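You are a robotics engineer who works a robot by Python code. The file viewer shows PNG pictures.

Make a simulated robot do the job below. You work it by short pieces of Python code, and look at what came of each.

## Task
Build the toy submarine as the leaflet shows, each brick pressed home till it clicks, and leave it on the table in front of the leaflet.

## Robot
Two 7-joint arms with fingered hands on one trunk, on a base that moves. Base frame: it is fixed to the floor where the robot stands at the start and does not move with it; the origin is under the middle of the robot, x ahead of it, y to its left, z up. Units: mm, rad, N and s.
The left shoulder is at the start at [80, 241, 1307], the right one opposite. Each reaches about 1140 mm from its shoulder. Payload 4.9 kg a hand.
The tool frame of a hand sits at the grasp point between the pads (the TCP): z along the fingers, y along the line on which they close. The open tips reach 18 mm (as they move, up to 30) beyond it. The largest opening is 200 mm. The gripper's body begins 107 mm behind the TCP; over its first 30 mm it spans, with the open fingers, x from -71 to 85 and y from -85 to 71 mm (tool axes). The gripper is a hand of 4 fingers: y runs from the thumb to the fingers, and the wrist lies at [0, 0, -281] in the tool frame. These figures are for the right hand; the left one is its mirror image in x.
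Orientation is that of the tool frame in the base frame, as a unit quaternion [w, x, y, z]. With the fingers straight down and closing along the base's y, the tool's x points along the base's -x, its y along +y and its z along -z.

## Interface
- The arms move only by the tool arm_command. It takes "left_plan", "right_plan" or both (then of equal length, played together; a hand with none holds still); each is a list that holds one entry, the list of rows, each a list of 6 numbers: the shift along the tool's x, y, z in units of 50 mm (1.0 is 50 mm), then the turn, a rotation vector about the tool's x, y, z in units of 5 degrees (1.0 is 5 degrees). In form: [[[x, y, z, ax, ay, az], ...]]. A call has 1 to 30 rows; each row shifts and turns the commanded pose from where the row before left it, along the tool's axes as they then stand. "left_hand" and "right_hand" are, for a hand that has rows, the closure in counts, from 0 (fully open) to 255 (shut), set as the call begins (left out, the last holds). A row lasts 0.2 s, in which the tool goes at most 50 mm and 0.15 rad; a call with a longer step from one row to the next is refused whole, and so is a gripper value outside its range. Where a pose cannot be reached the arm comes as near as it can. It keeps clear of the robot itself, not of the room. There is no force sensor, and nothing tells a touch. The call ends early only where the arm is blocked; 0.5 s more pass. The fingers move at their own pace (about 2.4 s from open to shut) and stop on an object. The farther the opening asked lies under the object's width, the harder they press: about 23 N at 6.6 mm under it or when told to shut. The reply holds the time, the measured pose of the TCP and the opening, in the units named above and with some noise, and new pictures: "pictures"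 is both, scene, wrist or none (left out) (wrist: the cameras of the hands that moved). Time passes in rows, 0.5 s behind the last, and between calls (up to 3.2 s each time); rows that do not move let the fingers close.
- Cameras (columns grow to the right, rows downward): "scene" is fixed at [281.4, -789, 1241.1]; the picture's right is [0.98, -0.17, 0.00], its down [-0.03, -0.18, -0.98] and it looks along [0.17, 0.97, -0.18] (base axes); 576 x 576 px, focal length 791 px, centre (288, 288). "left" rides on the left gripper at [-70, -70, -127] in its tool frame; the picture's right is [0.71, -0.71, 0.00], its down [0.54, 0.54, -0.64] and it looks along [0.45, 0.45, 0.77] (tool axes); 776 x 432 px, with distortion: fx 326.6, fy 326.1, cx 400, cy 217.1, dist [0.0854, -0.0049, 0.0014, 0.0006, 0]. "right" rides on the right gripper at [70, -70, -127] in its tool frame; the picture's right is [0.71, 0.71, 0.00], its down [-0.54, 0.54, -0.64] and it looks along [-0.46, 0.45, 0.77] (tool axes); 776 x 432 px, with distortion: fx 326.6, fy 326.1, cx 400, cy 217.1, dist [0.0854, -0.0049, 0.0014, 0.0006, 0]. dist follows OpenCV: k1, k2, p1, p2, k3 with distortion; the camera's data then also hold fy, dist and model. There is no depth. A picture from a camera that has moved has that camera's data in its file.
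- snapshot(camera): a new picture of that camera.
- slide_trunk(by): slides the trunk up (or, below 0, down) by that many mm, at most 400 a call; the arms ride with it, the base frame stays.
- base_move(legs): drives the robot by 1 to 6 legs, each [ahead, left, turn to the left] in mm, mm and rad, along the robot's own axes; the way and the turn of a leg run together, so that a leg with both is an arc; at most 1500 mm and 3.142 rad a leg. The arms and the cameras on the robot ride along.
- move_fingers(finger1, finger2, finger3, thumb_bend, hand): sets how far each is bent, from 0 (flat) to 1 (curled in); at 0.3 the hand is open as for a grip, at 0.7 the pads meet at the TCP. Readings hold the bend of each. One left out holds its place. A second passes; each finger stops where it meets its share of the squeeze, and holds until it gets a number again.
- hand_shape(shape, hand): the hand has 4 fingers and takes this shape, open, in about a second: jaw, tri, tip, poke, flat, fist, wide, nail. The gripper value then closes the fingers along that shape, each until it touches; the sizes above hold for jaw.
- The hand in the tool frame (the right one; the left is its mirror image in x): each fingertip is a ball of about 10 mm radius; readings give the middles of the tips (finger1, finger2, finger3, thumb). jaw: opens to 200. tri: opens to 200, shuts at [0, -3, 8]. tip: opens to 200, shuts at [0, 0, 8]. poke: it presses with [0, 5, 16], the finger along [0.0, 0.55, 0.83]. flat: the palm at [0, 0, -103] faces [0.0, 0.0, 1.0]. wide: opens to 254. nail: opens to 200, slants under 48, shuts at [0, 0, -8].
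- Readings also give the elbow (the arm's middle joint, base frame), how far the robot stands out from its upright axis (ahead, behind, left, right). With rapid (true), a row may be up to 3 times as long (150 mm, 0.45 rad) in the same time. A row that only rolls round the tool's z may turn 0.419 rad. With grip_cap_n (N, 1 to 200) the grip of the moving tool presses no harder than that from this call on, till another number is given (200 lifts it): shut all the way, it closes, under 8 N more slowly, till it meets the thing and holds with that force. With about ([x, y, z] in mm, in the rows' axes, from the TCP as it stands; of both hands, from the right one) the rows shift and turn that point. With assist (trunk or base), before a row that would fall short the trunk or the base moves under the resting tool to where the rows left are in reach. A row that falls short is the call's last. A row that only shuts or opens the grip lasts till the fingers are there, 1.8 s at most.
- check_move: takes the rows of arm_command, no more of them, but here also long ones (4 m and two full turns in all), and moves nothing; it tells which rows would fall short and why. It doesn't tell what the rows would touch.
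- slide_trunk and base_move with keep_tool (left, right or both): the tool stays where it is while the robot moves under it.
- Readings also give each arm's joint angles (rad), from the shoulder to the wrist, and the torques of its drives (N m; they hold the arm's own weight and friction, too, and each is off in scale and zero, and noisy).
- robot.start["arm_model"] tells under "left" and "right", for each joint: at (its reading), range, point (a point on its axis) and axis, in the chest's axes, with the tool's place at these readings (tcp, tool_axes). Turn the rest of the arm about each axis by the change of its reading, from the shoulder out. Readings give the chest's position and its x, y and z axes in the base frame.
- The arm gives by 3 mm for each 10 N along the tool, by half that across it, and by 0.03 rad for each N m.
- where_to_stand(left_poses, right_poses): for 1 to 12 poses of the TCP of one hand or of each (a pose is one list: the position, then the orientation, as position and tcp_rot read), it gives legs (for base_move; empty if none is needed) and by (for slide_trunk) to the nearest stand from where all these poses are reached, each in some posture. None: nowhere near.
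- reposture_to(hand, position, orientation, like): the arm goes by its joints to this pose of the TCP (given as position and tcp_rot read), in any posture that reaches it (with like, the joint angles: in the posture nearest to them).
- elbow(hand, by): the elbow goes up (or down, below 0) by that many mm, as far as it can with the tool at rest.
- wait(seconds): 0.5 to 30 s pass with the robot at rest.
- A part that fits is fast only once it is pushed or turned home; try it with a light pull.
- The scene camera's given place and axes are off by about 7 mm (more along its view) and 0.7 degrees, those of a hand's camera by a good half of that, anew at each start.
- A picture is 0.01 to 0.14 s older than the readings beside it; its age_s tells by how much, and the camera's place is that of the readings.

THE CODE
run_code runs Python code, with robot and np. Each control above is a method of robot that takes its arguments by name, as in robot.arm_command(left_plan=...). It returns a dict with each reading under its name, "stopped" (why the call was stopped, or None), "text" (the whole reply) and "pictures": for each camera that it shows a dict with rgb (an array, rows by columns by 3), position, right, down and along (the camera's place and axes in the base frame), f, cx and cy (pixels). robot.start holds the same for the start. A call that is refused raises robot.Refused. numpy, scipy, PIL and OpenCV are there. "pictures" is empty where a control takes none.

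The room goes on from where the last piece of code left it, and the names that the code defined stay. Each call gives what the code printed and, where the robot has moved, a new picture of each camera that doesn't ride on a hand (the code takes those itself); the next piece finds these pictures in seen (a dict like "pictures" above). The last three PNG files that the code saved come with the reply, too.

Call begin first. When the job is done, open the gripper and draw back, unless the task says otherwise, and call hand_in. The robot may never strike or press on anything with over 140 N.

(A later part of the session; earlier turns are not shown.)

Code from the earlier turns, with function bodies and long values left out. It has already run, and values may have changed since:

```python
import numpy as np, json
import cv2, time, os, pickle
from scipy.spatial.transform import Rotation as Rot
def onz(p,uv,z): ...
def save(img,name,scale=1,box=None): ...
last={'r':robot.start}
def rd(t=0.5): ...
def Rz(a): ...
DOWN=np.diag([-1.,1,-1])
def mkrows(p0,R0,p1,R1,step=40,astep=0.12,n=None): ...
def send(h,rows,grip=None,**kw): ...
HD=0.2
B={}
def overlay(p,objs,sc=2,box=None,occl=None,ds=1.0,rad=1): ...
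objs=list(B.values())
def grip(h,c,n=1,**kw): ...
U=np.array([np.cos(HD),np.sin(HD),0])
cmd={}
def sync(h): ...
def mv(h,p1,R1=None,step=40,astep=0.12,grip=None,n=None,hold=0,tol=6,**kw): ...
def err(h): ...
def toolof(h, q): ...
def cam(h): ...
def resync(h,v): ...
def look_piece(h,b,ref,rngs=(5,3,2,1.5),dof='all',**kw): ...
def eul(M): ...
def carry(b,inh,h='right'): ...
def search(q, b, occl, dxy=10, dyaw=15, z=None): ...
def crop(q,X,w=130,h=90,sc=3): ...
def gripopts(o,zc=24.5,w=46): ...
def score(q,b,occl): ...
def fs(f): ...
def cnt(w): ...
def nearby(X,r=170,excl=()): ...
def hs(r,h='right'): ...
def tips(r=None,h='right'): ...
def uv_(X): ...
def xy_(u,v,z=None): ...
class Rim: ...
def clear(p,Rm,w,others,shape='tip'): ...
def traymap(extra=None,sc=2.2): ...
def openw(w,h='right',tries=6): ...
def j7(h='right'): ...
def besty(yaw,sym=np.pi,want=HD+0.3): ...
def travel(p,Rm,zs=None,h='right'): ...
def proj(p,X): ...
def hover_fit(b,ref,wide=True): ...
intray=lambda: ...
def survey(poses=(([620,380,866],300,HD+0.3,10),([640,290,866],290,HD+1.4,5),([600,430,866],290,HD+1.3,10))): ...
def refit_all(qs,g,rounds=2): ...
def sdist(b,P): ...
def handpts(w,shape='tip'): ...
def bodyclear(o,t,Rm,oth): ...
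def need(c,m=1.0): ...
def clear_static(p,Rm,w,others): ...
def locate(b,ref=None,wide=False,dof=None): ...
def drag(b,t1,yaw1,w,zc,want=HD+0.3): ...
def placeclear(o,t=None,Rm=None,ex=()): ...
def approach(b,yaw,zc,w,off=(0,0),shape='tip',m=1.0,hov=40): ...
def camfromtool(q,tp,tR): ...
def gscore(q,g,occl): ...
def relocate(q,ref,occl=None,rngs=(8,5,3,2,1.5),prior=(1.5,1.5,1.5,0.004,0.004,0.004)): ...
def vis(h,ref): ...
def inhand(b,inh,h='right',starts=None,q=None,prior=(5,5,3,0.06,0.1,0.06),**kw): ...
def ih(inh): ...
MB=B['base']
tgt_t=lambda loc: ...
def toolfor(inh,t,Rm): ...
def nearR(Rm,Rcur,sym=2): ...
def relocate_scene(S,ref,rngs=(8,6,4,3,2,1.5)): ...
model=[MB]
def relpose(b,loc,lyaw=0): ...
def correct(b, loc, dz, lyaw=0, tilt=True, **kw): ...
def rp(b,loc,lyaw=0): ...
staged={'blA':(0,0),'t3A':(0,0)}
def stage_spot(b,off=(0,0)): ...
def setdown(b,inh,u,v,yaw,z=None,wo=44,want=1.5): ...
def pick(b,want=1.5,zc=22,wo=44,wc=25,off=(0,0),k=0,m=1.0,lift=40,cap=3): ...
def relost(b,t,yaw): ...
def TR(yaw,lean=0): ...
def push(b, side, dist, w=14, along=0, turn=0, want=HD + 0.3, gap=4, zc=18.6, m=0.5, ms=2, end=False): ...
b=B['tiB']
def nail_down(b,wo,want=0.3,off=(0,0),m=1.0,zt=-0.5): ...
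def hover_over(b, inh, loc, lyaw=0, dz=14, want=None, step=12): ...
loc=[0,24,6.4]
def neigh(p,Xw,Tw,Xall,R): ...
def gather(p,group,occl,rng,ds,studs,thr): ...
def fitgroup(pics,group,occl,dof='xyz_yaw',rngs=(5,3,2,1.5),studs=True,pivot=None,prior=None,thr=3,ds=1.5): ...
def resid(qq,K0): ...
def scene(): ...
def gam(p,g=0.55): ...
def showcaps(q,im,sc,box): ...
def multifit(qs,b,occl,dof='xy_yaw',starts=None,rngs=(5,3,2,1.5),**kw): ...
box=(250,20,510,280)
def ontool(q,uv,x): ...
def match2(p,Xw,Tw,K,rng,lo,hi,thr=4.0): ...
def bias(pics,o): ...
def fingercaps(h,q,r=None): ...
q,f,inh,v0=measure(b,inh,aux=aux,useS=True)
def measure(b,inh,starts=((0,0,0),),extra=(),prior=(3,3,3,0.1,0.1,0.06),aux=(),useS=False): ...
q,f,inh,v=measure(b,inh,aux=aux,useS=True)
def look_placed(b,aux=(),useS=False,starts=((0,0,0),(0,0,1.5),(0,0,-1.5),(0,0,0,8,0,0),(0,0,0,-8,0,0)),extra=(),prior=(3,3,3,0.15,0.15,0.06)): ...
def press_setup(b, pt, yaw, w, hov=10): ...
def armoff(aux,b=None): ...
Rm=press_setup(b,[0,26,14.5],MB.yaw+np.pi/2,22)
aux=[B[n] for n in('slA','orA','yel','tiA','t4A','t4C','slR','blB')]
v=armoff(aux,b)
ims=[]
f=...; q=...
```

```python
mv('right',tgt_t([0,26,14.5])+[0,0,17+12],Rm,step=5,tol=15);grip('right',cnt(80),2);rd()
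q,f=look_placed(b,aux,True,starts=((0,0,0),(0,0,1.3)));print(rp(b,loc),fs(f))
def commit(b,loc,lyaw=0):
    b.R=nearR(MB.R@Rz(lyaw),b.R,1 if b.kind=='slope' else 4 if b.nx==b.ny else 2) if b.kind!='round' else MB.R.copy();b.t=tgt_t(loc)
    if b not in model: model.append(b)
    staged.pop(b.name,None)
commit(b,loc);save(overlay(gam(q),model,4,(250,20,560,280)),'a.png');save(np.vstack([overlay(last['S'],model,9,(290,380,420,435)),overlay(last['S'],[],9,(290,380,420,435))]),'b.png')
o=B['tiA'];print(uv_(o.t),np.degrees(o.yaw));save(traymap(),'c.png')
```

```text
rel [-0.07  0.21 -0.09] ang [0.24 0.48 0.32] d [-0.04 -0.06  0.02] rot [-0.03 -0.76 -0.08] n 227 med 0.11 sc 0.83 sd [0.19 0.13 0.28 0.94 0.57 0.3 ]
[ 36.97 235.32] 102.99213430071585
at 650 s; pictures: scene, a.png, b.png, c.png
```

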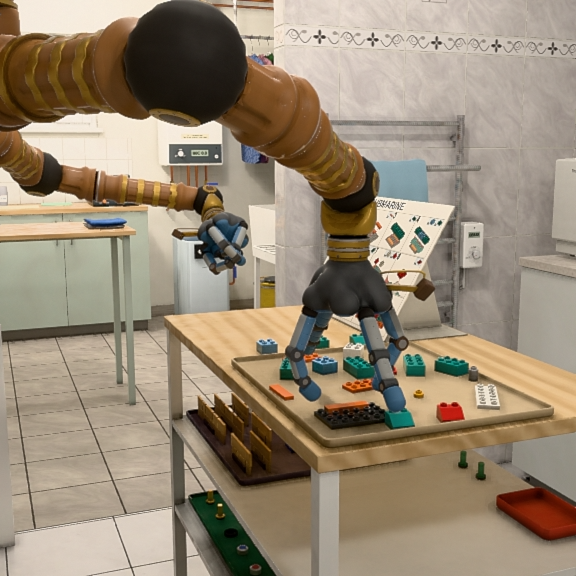

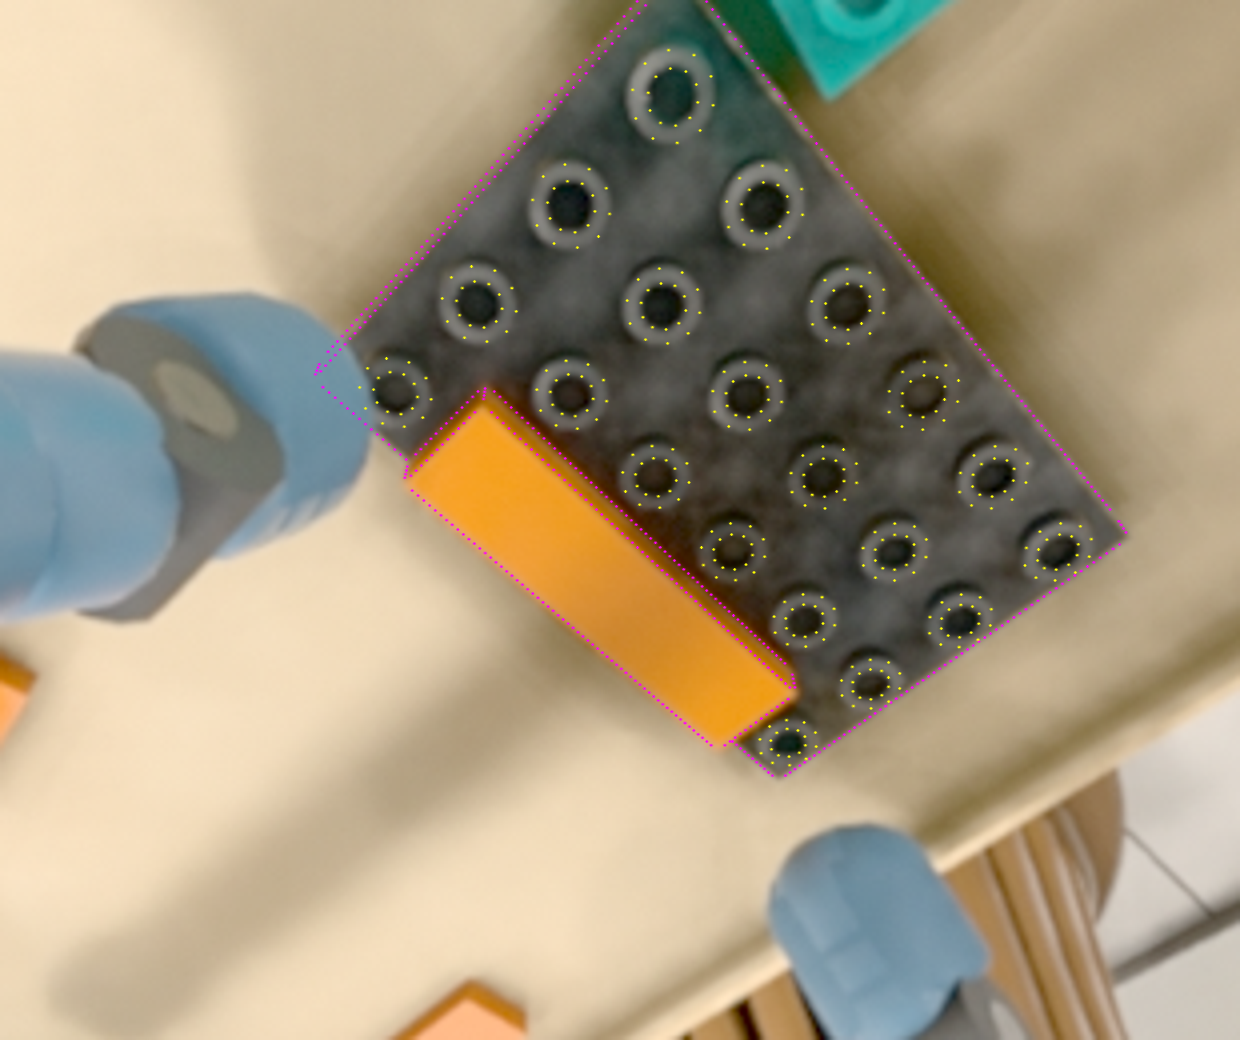

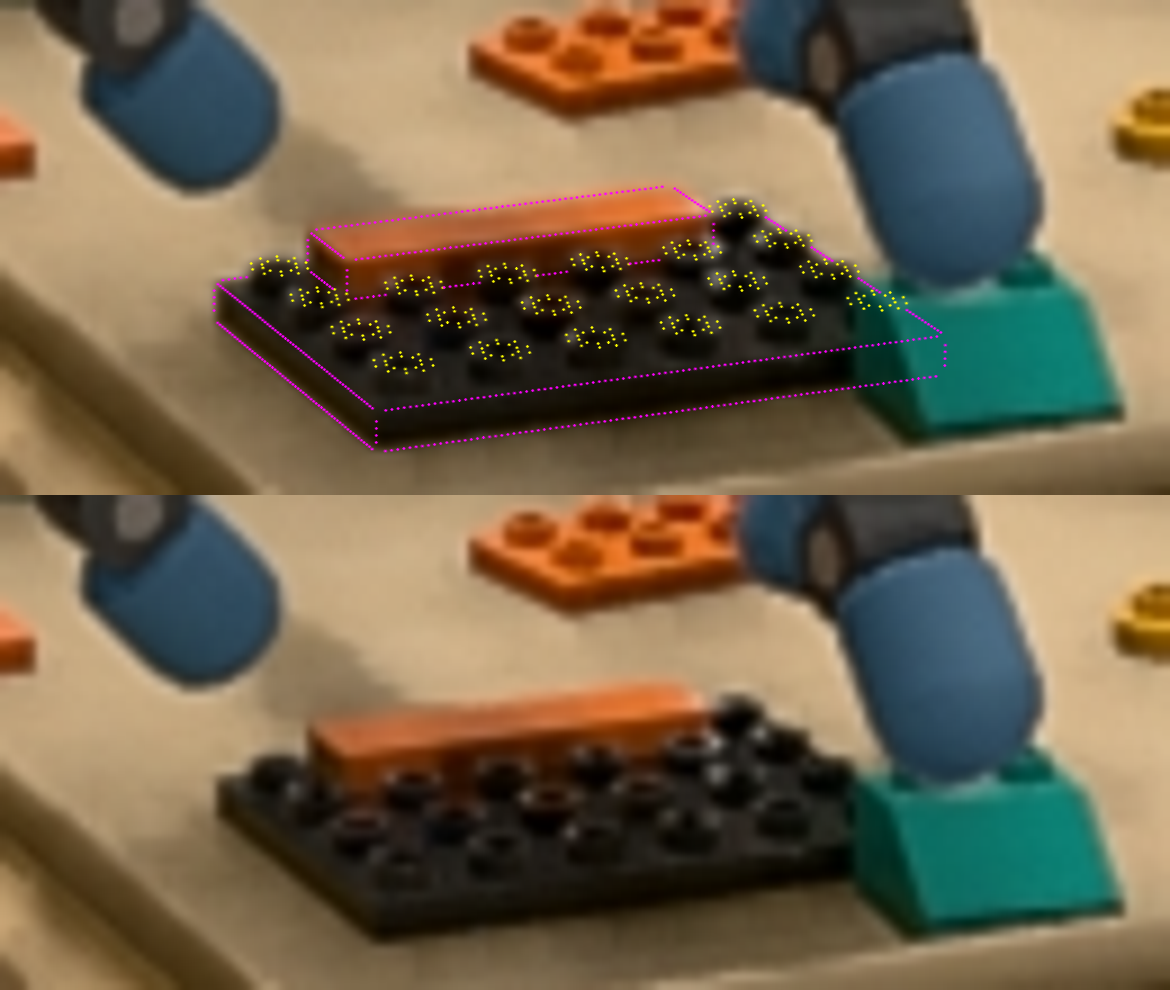

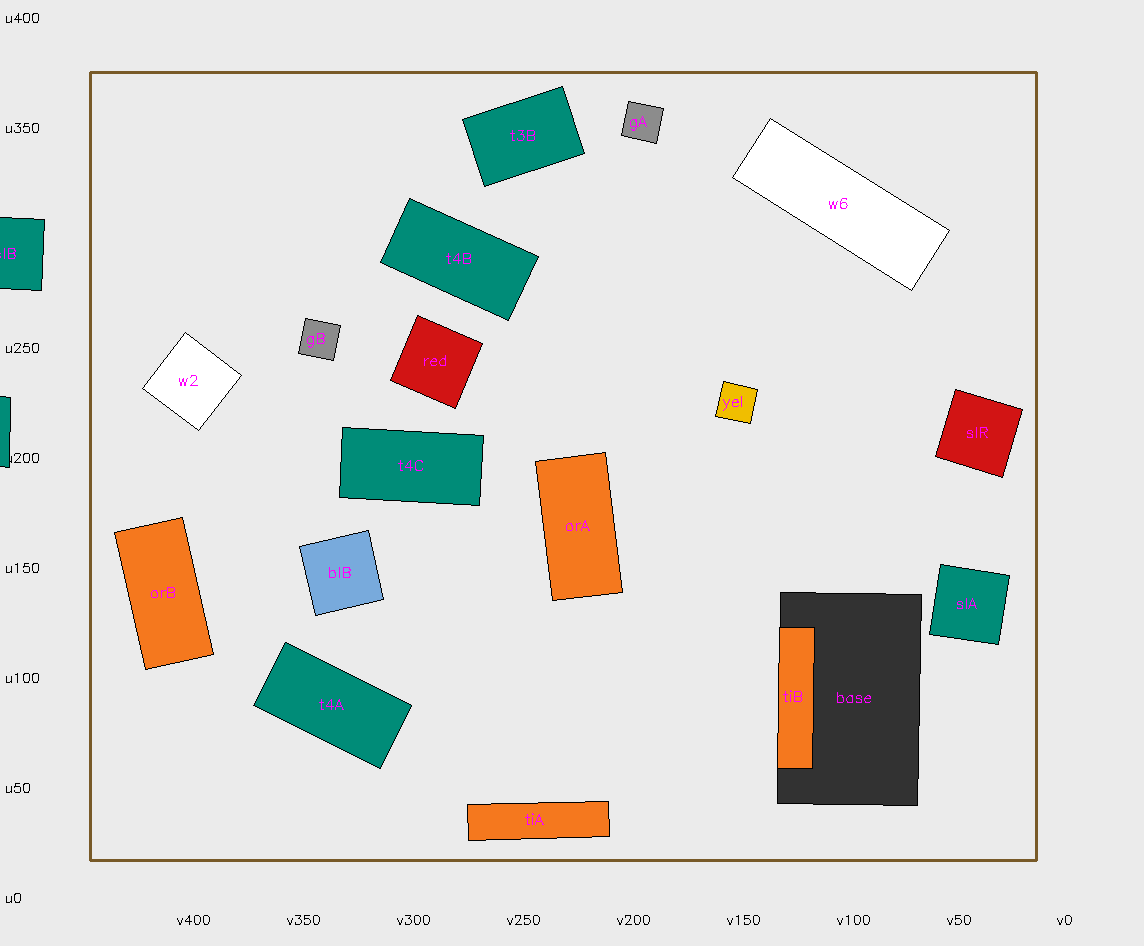

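```python
b=B['tiA'];oth=[x for x in objs if x is not b]
for ang in range(-90,90,15):
    res=[]
    for uu in range(45,125,5):
        for vv in range(160,290,5):
            Rm=Rz(HD+np.radians(ang));t=xy_(uu,vv)
            c=clear(t,Rm@DOWN,26,oth,'nail')
            if min(c[0][0],c[1][0])>3 and bodyclear(b,t,Rm,oth)>4: res.append((uu,vv))
    print(ang,len(res),res[:40])
```

```text
-90 0 []
-75 0 []
-60 12 [(110, 230), (110, 235), (110, 240), (110, 245), (110, 250), (110, 255), (110, 260), (110, 265), (115, 260), (115, 265), (120, 265), (120, 270)]
-45 49 [(65, 225), (65, 230), (65, 235), (65, 240), (65, 245), (65, 250), (70, 220), (70, 225), (70, 230), (70, 235), (70, 240), (70, 245), (70, 250), (70, 255), (75, 175), (75, 180), (75, 185), (75, 190), (75, 195), (75, 200), (75, 205), (75, 210), (75, 215), (75, 220), (75, 225), (75, 230), (75, 235), (75, 240), (75, 245), (75, 250), (75, 255), (80, 175), (80, 180), (80, 185), (80, 190), (80, 195), (80, 200), (80, 205), (80, 210), (80, 215)]
-30 94 [(55, 170), (55, 175), (55, 180), (55, 185), (55, 190), (55, 195), (55, 200), (55, 205), (55, 210), (55, 215), (55, 220), (55, 225), (55, 230), (60, 180), (60, 185), (60, 190), (60, 195), (60, 200), (60, 205), (60, 210), (60, 215), (60, 220), (60, 225), (60, 230), (65, 180), (65, 185), (65, 190), (65, 195), (65, 200), (65, 205), (65, 210), (65, 215), (65, 220), (65, 225), (65, 230), (70, 180), (70, 185), (70, 190), (70, 195), (70, 200)]
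-15 51 [(55, 185), (55, 190), (55, 195), (55, 200), (55, 205), (55, 210), (55, 215), (60, 185), (60, 190), (60, 195), (60, 200), (60, 205), (60, 210), (60, 215), (65, 190), (65, 195), (65, 200), (65, 205), (65, 210), (65, 215), (70, 200), (70, 205), (70, 210), (70, 215), (75, 205), (75, 210), (75, 215), (80, 205), (80, 210), (80, 215), (85, 210), (85, 215), (90, 210), (90, 215), (90, 220), (95, 205), (95, 210), (95, 215), (95, 220), (100, 205)]
0 7 [(85, 190), (90, 190), (95, 190), (100, 190), (100, 195), (100, 225), (100, 230)]
15 2 [(105, 185), (105, 190)]
30 0 []
45 0 []
60 0 []
75 0 []
at 650 s; pictures: none, as the robot has not moved
```

```python
def sweep(pts,yaws,w,b,zc=18.8,ms=1,m=0,leans=(0,2,-2,3,-3,4,-4,6,-6),step=4):
    # the middle between the two tips follows pts (u,v) near the floor
    oth=[o for o in objs if o is not b];path=[]
    for (p0,y0),(p1,y1) in zip(list(zip(pts,yaws))[:-1],list(zip(pts,yaws))[1:]):
        n=max(1,int(np.linalg.norm(np.subtract(p1,p0))/4))
        path+=[(xy_(*(np.array(p0)+(np.subtract(p1,p0))*i/n)),y0+(y1-y0)*i/n) for i in range(n)]
    path.append((xy_(*pts[-1]),yaws[-1]))
    P=lambda p,y,dz=0:(p+[0,0,zc-8+dz]-TR(y,lean)@[0,0,8],TR(y,lean))
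    for lean in leans:
        cs=[clear_static(*P(p,y),w,oth) for p,y in path]
        if min(c[1][0] for c in cs)>=ms: break
    else: raise RuntimeError('side '+str(cs))
    if min(c[0][0] for c in cs)<m: raise RuntimeError('pinch '+str(min(c[0] for c in cs)))
    travel(*P(*path[0],35))
    if last['r']['right_shape']!='tip': last['r']=robot.hand_shape(shape='tip',hand='right')
    openw(w);mv('right',*P(*path[0],16),step=12);q,f,v=locate(b);resync('right',v);print('lean',lean,fs(f),v)
    mv('right',*P(*path[0],12));mv('right',*P(*path[0]),step=3)
    rows=[];p0,R0=cmd['right']
    for p,y in path[1:]:
        p,R1=P(p,y);rows+=mkrows(p0,R0,p,R1,step,0.05);p0,R0=p,R1
    send('right',rows);cmd['right']=(p0,R0);d=path[-2][0]-path[-1][0]
    mv('right',p0+d/np.linalg.norm(d)*3+[0,0,2]);mv('right',cmd['right'][0]+[0,0,40],step=12);grip('right',110,2);rd()
def blobfind(b,q):
    # place a lying part from its colour blob nearest to the guess
    hsv=cv2.cvtColor(q['rgb'],cv2.COLOR_RGB2HSV);H,Sa=hsv[...,0],hsv[...,1]
    m={'orange':(H>5)&(H<17)&(Sa>150),'teal':(H>75)&(H<97)&(Sa>90),'red':((H<6)|(H>172))&(Sa>150),'yellow':(H>16)&(H<30)&(Sa>190)}[b.col].astype(np.uint8)
    n,lab,st,ce=cv2.connectedComponentsWithStats(m);u=proj(q,b.t)[0];i=min([i for i in range(1,n) if st[i,4]>150],key=lambda i:np.linalg.norm(ce[i]-u))
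    yy,xx=np.nonzero(lab==i);X=onz(q,np.stack([xx,yy],1)+0.5,b.t[2]+b.h*0.8)[:,:2];(cx,cy),(w_,h_),a=cv2.minAreaRect(X.astype(np.float32))
    a=np.radians(a+(90 if h_>w_ else 0));b.t=np.array([cx,cy,b.t[2]]);b.R=Rz(besty(a,want=b.yaw))
sweep([(29,298),(29,266)],[HD,HD],14,b,m=-1)
b.t=xy_(45,210);q=relocate(cam('right'),[o for o in objs if o is not b and o.name!='w2'],objs)[0];blobfind(b,q);print(fs(multifit([q],b,objs)),uv_(b.t),np.degrees(b.yaw-HD))
save(overlay(q,objs),'a.png')
```

```text
lean -2 d [ 0.39 -0.21  0.  ] rot [0.   0.   0.09] n 117 med 0.09 sc 0.68 sd [0.06 0.1  0.   0.   0.   0.18] [1.65 1.75 0.52 0.16 0.02 0.15]
d [ 2.02 -3.06  0.  ] rot [0.  0.  0.1] n 79 med 0.55 sc 0.31 sd [0.14 0.14 0.   0.   0.   0.35] [ 39.1  209.99] 95.77435054476724
at 668 s; pictures: scene, a.png
```

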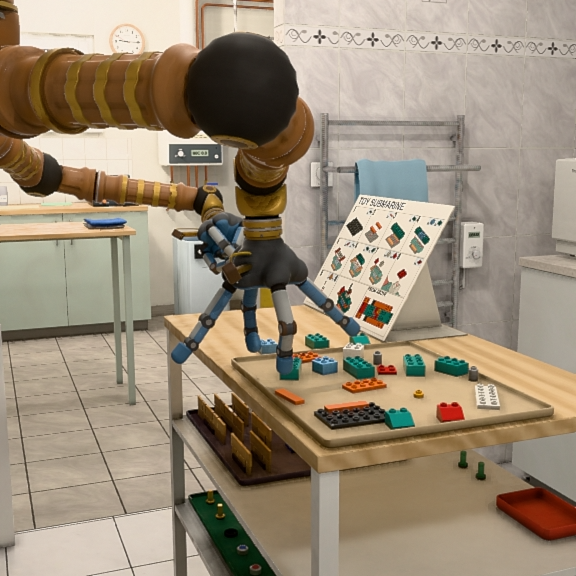

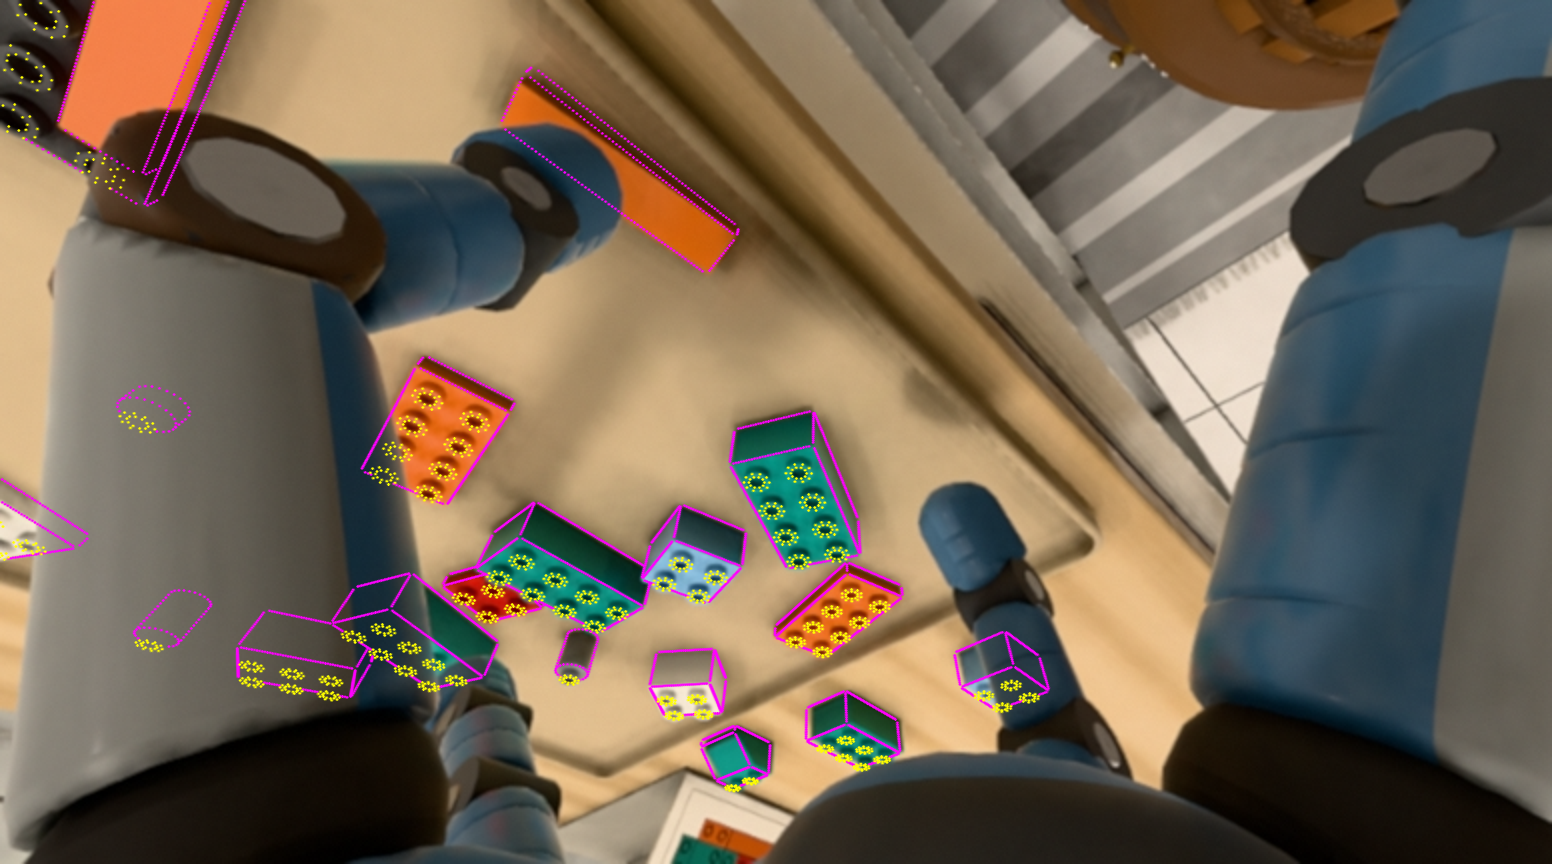

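```python
oth=[x for x in objs if x is not b]
yaw=besty(b.yaw+np.pi/2,want=0.3);travel(b.t+[0,0,55],Rz(yaw)@DOWN);openw(74)
q,f,v=locate(b,wide=True);print(fs(f),uv_(b.t),np.degrees(b.yaw-HD),v);resync('right',v)
yaw=besty(b.yaw+np.pi/2,want=0.3)
for lean in(0,-2,-4): print(lean,clear(b.t+[0,0,18.5],TR(yaw,lean),74,oth))
save(overlay(q,objs),'a.png')
```

```text
d [-0.86  0.35  0.  ] rot [0.  0.  0.9] n 100 med 0.04 sc 0.64 sd [0.11 0.23 0.   0.   0.   0.24] [ 40.29 210.1 ] 98.67456639216212 [-0.5   0.21 -0.52 -0.34  0.   -0.07]
0 [(4.1, 'rim'), (-4.0, 'orA')]
-2 [(4.4, 'rim'), (0.5, 'orA')]
-4 [(4.7, 'rim'), (4.9, 'orA')]
at 673 s; pictures: scene, a.png
```

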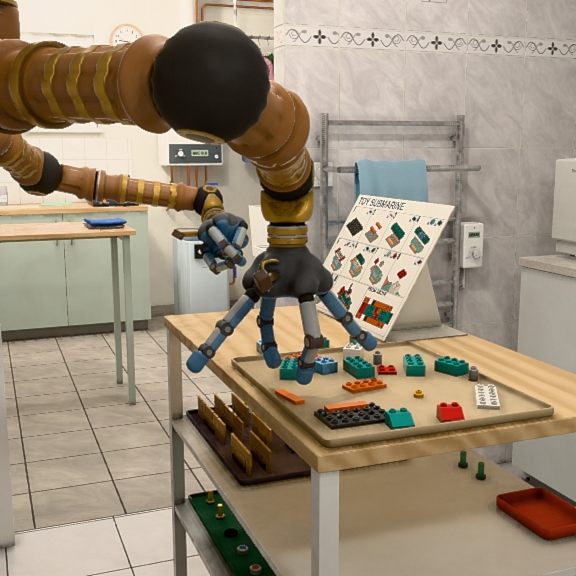

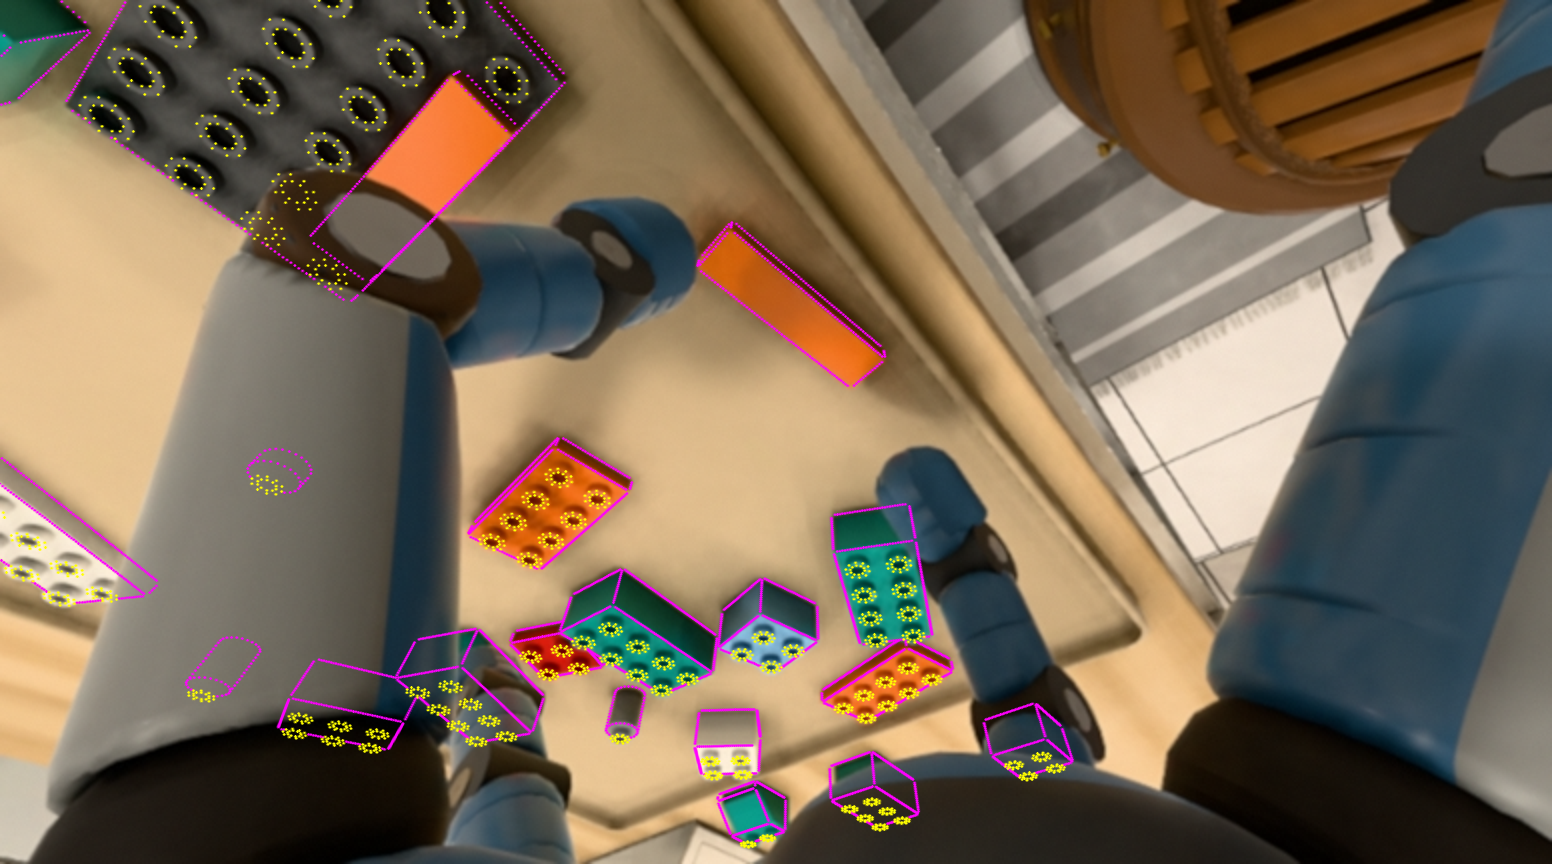

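```python
import inspect, time
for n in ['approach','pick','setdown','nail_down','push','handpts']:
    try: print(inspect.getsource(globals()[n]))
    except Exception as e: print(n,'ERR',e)
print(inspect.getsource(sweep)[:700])
save(traymap(),'a.png')
q=cam('right');save(overlay(q,objs,sc=1.8),'b.png')
print(cmd['right'], tips())
```

```text
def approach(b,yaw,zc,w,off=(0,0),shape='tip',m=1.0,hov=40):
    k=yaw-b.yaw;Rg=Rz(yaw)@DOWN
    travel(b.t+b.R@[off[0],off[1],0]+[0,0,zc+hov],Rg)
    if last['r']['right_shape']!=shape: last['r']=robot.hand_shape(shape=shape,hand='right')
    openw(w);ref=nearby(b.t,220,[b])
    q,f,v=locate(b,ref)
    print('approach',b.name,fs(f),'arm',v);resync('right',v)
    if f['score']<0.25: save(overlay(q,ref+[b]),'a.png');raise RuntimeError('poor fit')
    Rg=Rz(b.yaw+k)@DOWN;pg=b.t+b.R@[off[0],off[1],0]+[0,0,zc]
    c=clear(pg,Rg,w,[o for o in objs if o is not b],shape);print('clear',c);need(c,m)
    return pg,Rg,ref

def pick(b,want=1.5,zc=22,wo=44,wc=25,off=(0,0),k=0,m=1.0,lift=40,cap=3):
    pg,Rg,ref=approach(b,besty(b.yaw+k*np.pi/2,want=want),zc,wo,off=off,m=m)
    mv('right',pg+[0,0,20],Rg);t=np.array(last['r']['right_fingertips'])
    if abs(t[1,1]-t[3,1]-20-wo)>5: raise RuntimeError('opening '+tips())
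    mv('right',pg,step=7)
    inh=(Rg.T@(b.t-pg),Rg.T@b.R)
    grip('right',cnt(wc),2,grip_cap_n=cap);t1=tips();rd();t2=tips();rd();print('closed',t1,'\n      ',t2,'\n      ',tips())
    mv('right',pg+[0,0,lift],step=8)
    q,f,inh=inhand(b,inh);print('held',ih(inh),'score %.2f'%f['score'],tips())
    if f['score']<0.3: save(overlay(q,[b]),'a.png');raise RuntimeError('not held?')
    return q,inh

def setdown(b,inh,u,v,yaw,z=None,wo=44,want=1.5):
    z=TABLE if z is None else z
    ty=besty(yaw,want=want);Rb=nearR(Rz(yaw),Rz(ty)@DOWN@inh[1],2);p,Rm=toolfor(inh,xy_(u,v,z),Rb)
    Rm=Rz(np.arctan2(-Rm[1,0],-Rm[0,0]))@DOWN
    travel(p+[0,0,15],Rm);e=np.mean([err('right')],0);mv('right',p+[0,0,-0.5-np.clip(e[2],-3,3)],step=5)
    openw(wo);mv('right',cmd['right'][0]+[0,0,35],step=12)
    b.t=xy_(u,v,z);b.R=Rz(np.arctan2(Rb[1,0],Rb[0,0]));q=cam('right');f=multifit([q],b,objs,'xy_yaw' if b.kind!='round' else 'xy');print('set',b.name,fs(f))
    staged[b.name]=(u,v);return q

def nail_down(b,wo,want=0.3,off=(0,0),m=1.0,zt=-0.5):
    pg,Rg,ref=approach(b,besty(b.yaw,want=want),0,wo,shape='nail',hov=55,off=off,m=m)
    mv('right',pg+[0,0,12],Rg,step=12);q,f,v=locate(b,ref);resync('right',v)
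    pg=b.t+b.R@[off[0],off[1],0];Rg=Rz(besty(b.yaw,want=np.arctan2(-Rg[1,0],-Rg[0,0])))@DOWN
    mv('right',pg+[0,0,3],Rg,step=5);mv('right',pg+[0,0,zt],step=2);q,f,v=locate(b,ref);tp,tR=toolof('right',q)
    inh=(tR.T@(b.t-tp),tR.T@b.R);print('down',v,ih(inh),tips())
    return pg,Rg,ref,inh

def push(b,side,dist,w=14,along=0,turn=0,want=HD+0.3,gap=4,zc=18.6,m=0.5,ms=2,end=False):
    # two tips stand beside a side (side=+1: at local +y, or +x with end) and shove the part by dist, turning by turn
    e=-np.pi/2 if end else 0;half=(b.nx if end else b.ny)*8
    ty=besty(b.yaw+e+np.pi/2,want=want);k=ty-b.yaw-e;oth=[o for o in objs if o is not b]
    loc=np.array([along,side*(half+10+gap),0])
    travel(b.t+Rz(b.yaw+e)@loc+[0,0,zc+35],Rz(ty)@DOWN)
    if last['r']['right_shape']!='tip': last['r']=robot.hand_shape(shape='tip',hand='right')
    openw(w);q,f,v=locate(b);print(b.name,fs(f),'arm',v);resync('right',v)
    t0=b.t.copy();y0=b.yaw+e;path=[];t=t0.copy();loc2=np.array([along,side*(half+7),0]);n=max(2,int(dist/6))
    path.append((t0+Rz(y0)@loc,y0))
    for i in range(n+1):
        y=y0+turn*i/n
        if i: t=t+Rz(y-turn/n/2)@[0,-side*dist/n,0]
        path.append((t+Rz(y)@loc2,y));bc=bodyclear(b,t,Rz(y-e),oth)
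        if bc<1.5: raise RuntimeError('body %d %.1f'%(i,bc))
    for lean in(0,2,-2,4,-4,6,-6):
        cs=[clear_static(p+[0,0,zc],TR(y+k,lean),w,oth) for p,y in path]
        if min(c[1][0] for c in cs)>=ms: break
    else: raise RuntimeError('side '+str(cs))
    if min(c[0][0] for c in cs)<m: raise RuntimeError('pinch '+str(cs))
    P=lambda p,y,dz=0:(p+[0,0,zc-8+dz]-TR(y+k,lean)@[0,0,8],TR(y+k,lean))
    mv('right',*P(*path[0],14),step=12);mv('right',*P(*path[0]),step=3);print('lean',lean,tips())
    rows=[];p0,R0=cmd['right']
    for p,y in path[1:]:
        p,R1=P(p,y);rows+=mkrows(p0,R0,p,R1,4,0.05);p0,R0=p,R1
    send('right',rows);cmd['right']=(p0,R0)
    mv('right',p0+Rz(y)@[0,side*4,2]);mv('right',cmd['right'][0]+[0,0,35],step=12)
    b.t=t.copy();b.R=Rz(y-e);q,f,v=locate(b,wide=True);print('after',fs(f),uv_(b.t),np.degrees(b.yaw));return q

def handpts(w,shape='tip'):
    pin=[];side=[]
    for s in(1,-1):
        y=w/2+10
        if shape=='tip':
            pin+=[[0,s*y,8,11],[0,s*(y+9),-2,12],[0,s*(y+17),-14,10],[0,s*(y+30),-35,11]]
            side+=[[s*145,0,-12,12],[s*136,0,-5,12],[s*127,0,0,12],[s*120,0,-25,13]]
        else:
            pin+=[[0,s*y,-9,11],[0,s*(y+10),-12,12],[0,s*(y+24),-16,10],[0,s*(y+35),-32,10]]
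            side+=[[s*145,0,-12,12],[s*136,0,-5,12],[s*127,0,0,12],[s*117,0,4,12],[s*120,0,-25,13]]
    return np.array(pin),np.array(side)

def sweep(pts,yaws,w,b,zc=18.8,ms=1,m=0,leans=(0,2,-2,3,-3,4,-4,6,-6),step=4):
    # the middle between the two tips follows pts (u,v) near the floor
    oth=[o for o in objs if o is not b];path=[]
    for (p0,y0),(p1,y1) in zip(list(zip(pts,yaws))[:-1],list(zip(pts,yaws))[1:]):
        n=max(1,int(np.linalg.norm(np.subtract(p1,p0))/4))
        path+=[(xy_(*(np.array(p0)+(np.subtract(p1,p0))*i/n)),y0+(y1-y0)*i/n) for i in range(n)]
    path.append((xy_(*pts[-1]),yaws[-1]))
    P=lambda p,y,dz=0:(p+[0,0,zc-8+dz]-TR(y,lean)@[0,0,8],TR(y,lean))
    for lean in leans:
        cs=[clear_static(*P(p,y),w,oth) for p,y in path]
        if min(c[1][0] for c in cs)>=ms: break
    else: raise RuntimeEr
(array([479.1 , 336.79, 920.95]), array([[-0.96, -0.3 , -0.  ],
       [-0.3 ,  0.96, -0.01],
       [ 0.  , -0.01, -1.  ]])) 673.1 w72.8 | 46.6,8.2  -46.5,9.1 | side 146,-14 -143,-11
at 673 s; pictures: a.png, b.png
```

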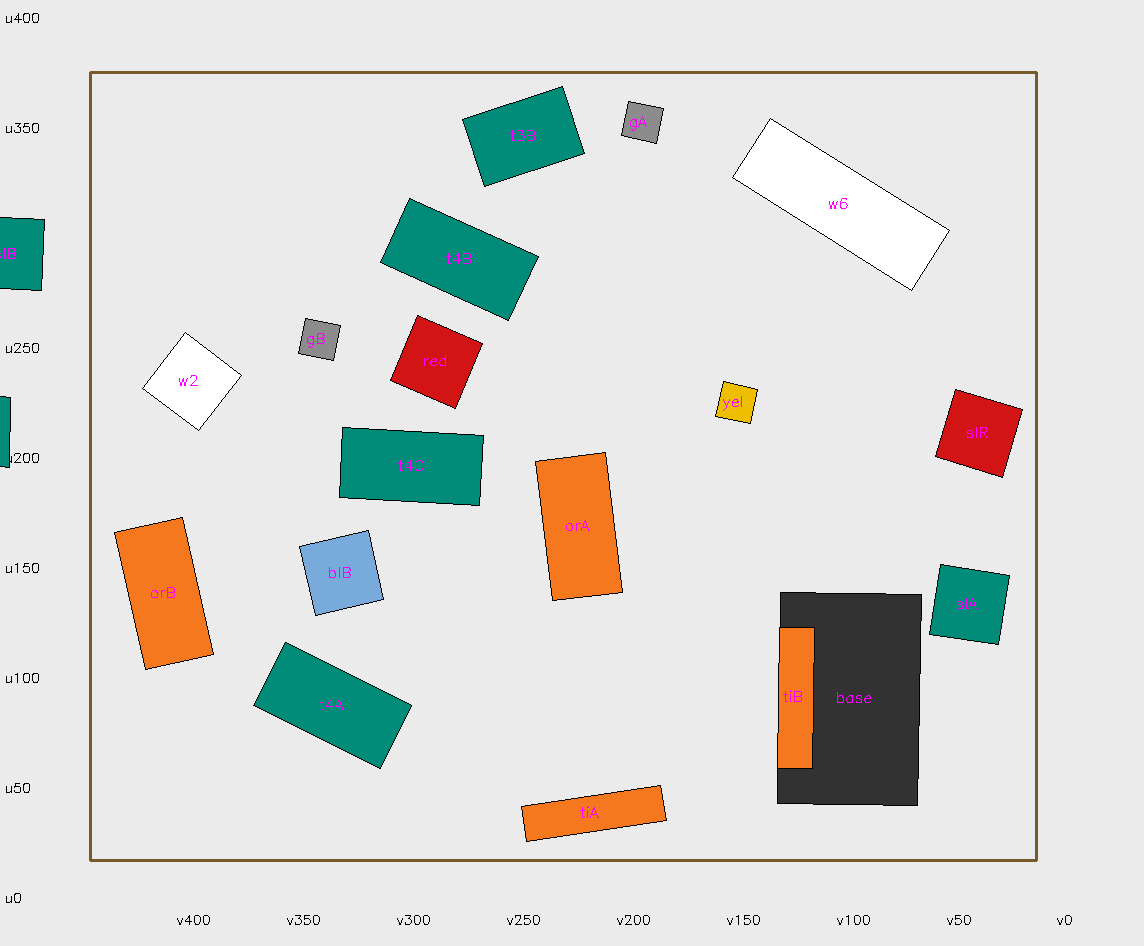

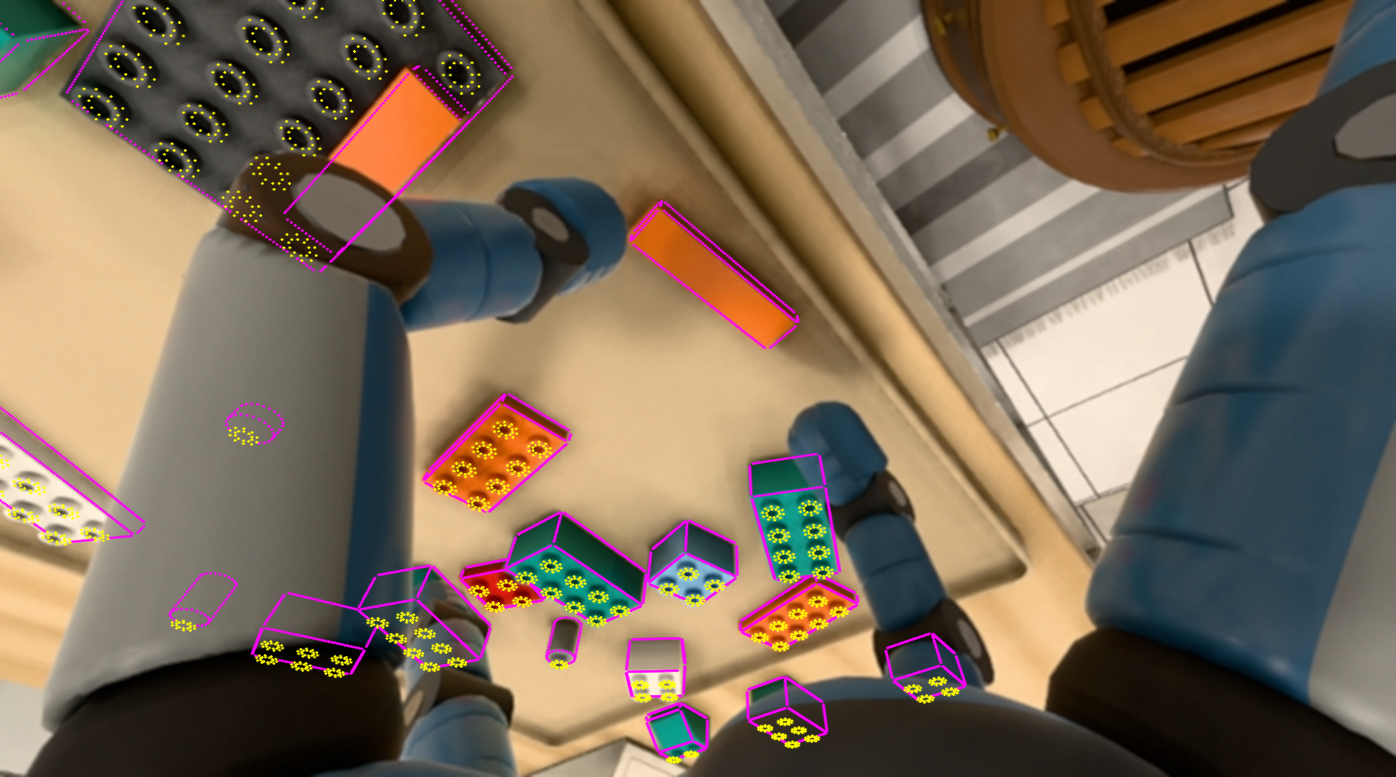

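```python
b=B['tiA'];oth=[o for o in objs if o is not b]
q,f,v=locate(b);print(fs(f),v);resync('right',v)
ty=besty(b.yaw+np.pi/2,want=0.3);print(np.degrees(ty-HD))
zc=18.5;lean=-4
P=lambda p,y,dz=0,lean=-4:(p+[0,0,zc-8+dz]-TR(y,lean)@[0,0,8],TR(y,lean))
for du in (0,10,20,30,40):
    print(du,clear_static(*P(b.t+U*du,ty),74,oth),clear(*P(b.t+U*du,ty),58,oth))
```

```text
d [0.   0.04 0.  ] rot [ 0.    0.   -0.03] n 101 med 0.04 sc 0.64 sd [0.11 0.23 0.   0.   0.   0.24] [ 0.02 -0.07  0.09  0.03  0.04  0.02]
8.648136006042355
0 [(4.2, 'rim'), (18.1, 'orA')] [(5.4, 'rim'), (4.9, 'orA')]
10 [(13.7, 'rim'), (18.1, 'orA')] [(14.8, 'rim'), (4.9, 'orA')]
20 [(17.3, 'tiB'), (18.1, 'orA')] [(24.1, 'rim'), (4.9, 'orA')]
30 [(17.4, 'tiB'), (20.0, 'orA')] [(24.4, 'tiB'), (4.9, 'orA')]
40 [(17.6, 'tiB'), (22.8, 't4C')] [(24.6, 'tiB'), (5.3, 'orA')]
at 673 s; pictures: none, as the robot has not moved
```

```python
t0=b.t.copy()
mv('right',*P(t0,ty,14),step=12);print(tips());q,f,v=locate(b);print(fs(f),v);resync('right',v)
t0=b.t.copy()
mv('right',*P(t0,ty,6),step=6);mv('right',*P(t0,ty),step=3);print(tips())
grip('right',cnt(58),2,grip_cap_n=2);print(tips());rd();print(tips())
mv('right',*P(t0+U*12,ty),step=3);print(tips())
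b.t=t0+U*12;q,f,v=locate(b,wide=True);print(fs(f),v,uv_(b.t))
save(overlay(q,[b],sc=1.8),'a.png')
```

```text
674.0 w72.8 | 46.6,8.2  -46.5,9.1 | side 146,-14 -143,-11
d [-0.   -0.02  0.  ] rot [0.   0.   0.03] n 106 med 0.06 sc 0.65 sd [0.08 0.15 0.   0.   0.   0.22] [-0.47  0.31  0.28  0.03  0.31 -0.03]
675.8 w72.8 | 46.6,8.2  -46.5,9.1 | side 146,-14 -143,-11
677.3 w56.0 | 39.3,9.3  -39.4,8.9 | side 146,-13 -147,-14
677.8 w56.0 | 39.3,9.3  -39.4,8.9 | side 146,-14 -146,-13
679.3 w56.0 | 39.3,9.3  -39.4,8.9 | side 146,-14 -146,-13
d [-2.15  3.58  0.  ] rot [0.   0.   0.47] n 133 med 0.07 sc 0.69 sd [0.07 0.12 0.   0.   0.   0.19] [ 0.4  -0.13  0.24  0.25 -0.19 -0.09] [ 41.47 207.81]
at 679 s; pictures: scene, a.png
```

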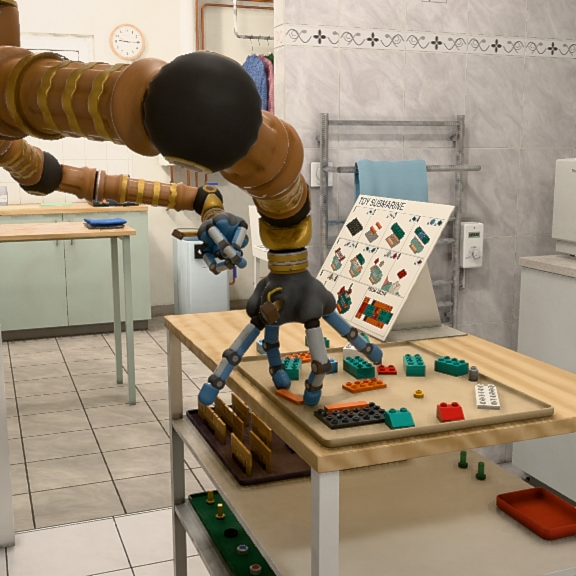

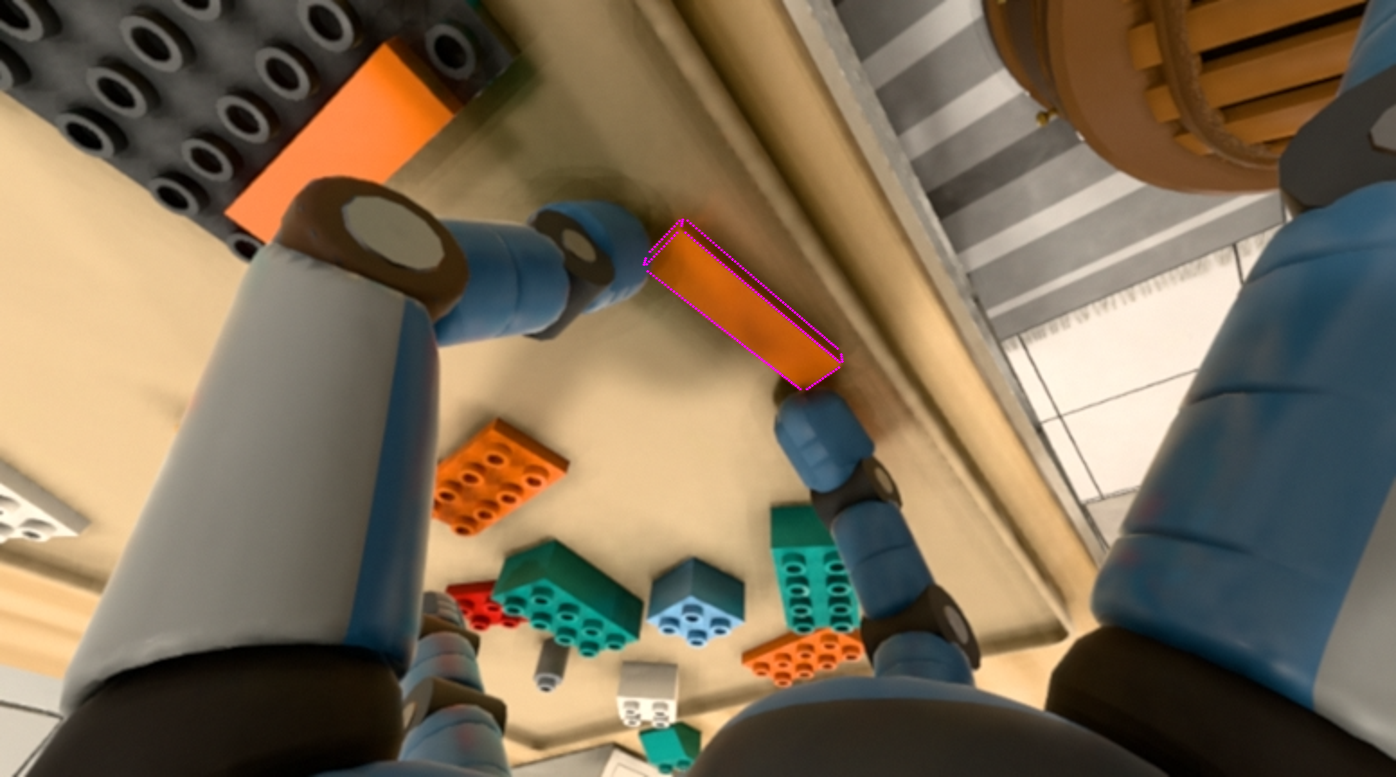

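```python
openw(68);resync('right',v*[1,1,1,0,0,0])
t0=b.t.copy();ty=besty(b.yaw+np.pi/2,want=0.3)
mv('right',*P(t0,ty),step=4)
grip('right',cnt(51),2,grip_cap_n=2);print(tips());rd();print(tips());rd();print(tips())
q,f,v=locate(b);print(fs(f),v,uv_(b.t))
mv('right',*P(t0+U*8,ty),step=2);print(tips())
b.t=t0+U*6;q,f,v=locate(b,wide=True);print(fs(f),v,uv_(b.t))
save(overlay(q,[b],sc=1.8),'a.png')
```

```text
683.8 w54.5 | 35.6,8.2  -35.3,8.2 | side 138,-7 -140,-8
684.4 w54.5 | 35.6,8.2  -35.2,6.9 | side 136,-7 -140,-8
684.9 w54.5 | 35.6,8.2  -35.2,6.9 | side 136,-7 -139,-6
d [ 0.97 -2.48  0.  ] rot [0.   0.   0.02] n 89 med 0.07 sc 0.59 sd [0.17 0.36 0.   0.   0.   0.28] [-0.17  0.09  0.28  0.2  -0.41 -0.34] [ 41.93 205.18]
686.4 w54.5 | 35.6,7.4  -35.2,6.9 | side 136,-7 -139,-6
d [ 0.24 -0.22  0.  ] rot [ 0.    0.   -1.64] n 84 med 0.05 sc 0.56 sd [0.31 0.7  0.   0.   0.   0.28] [-0.5   0.04  0.55  0.21 -0.35 -0.32] [ 47.09 214.81]
at 686 s; pictures: scene, a.png
```

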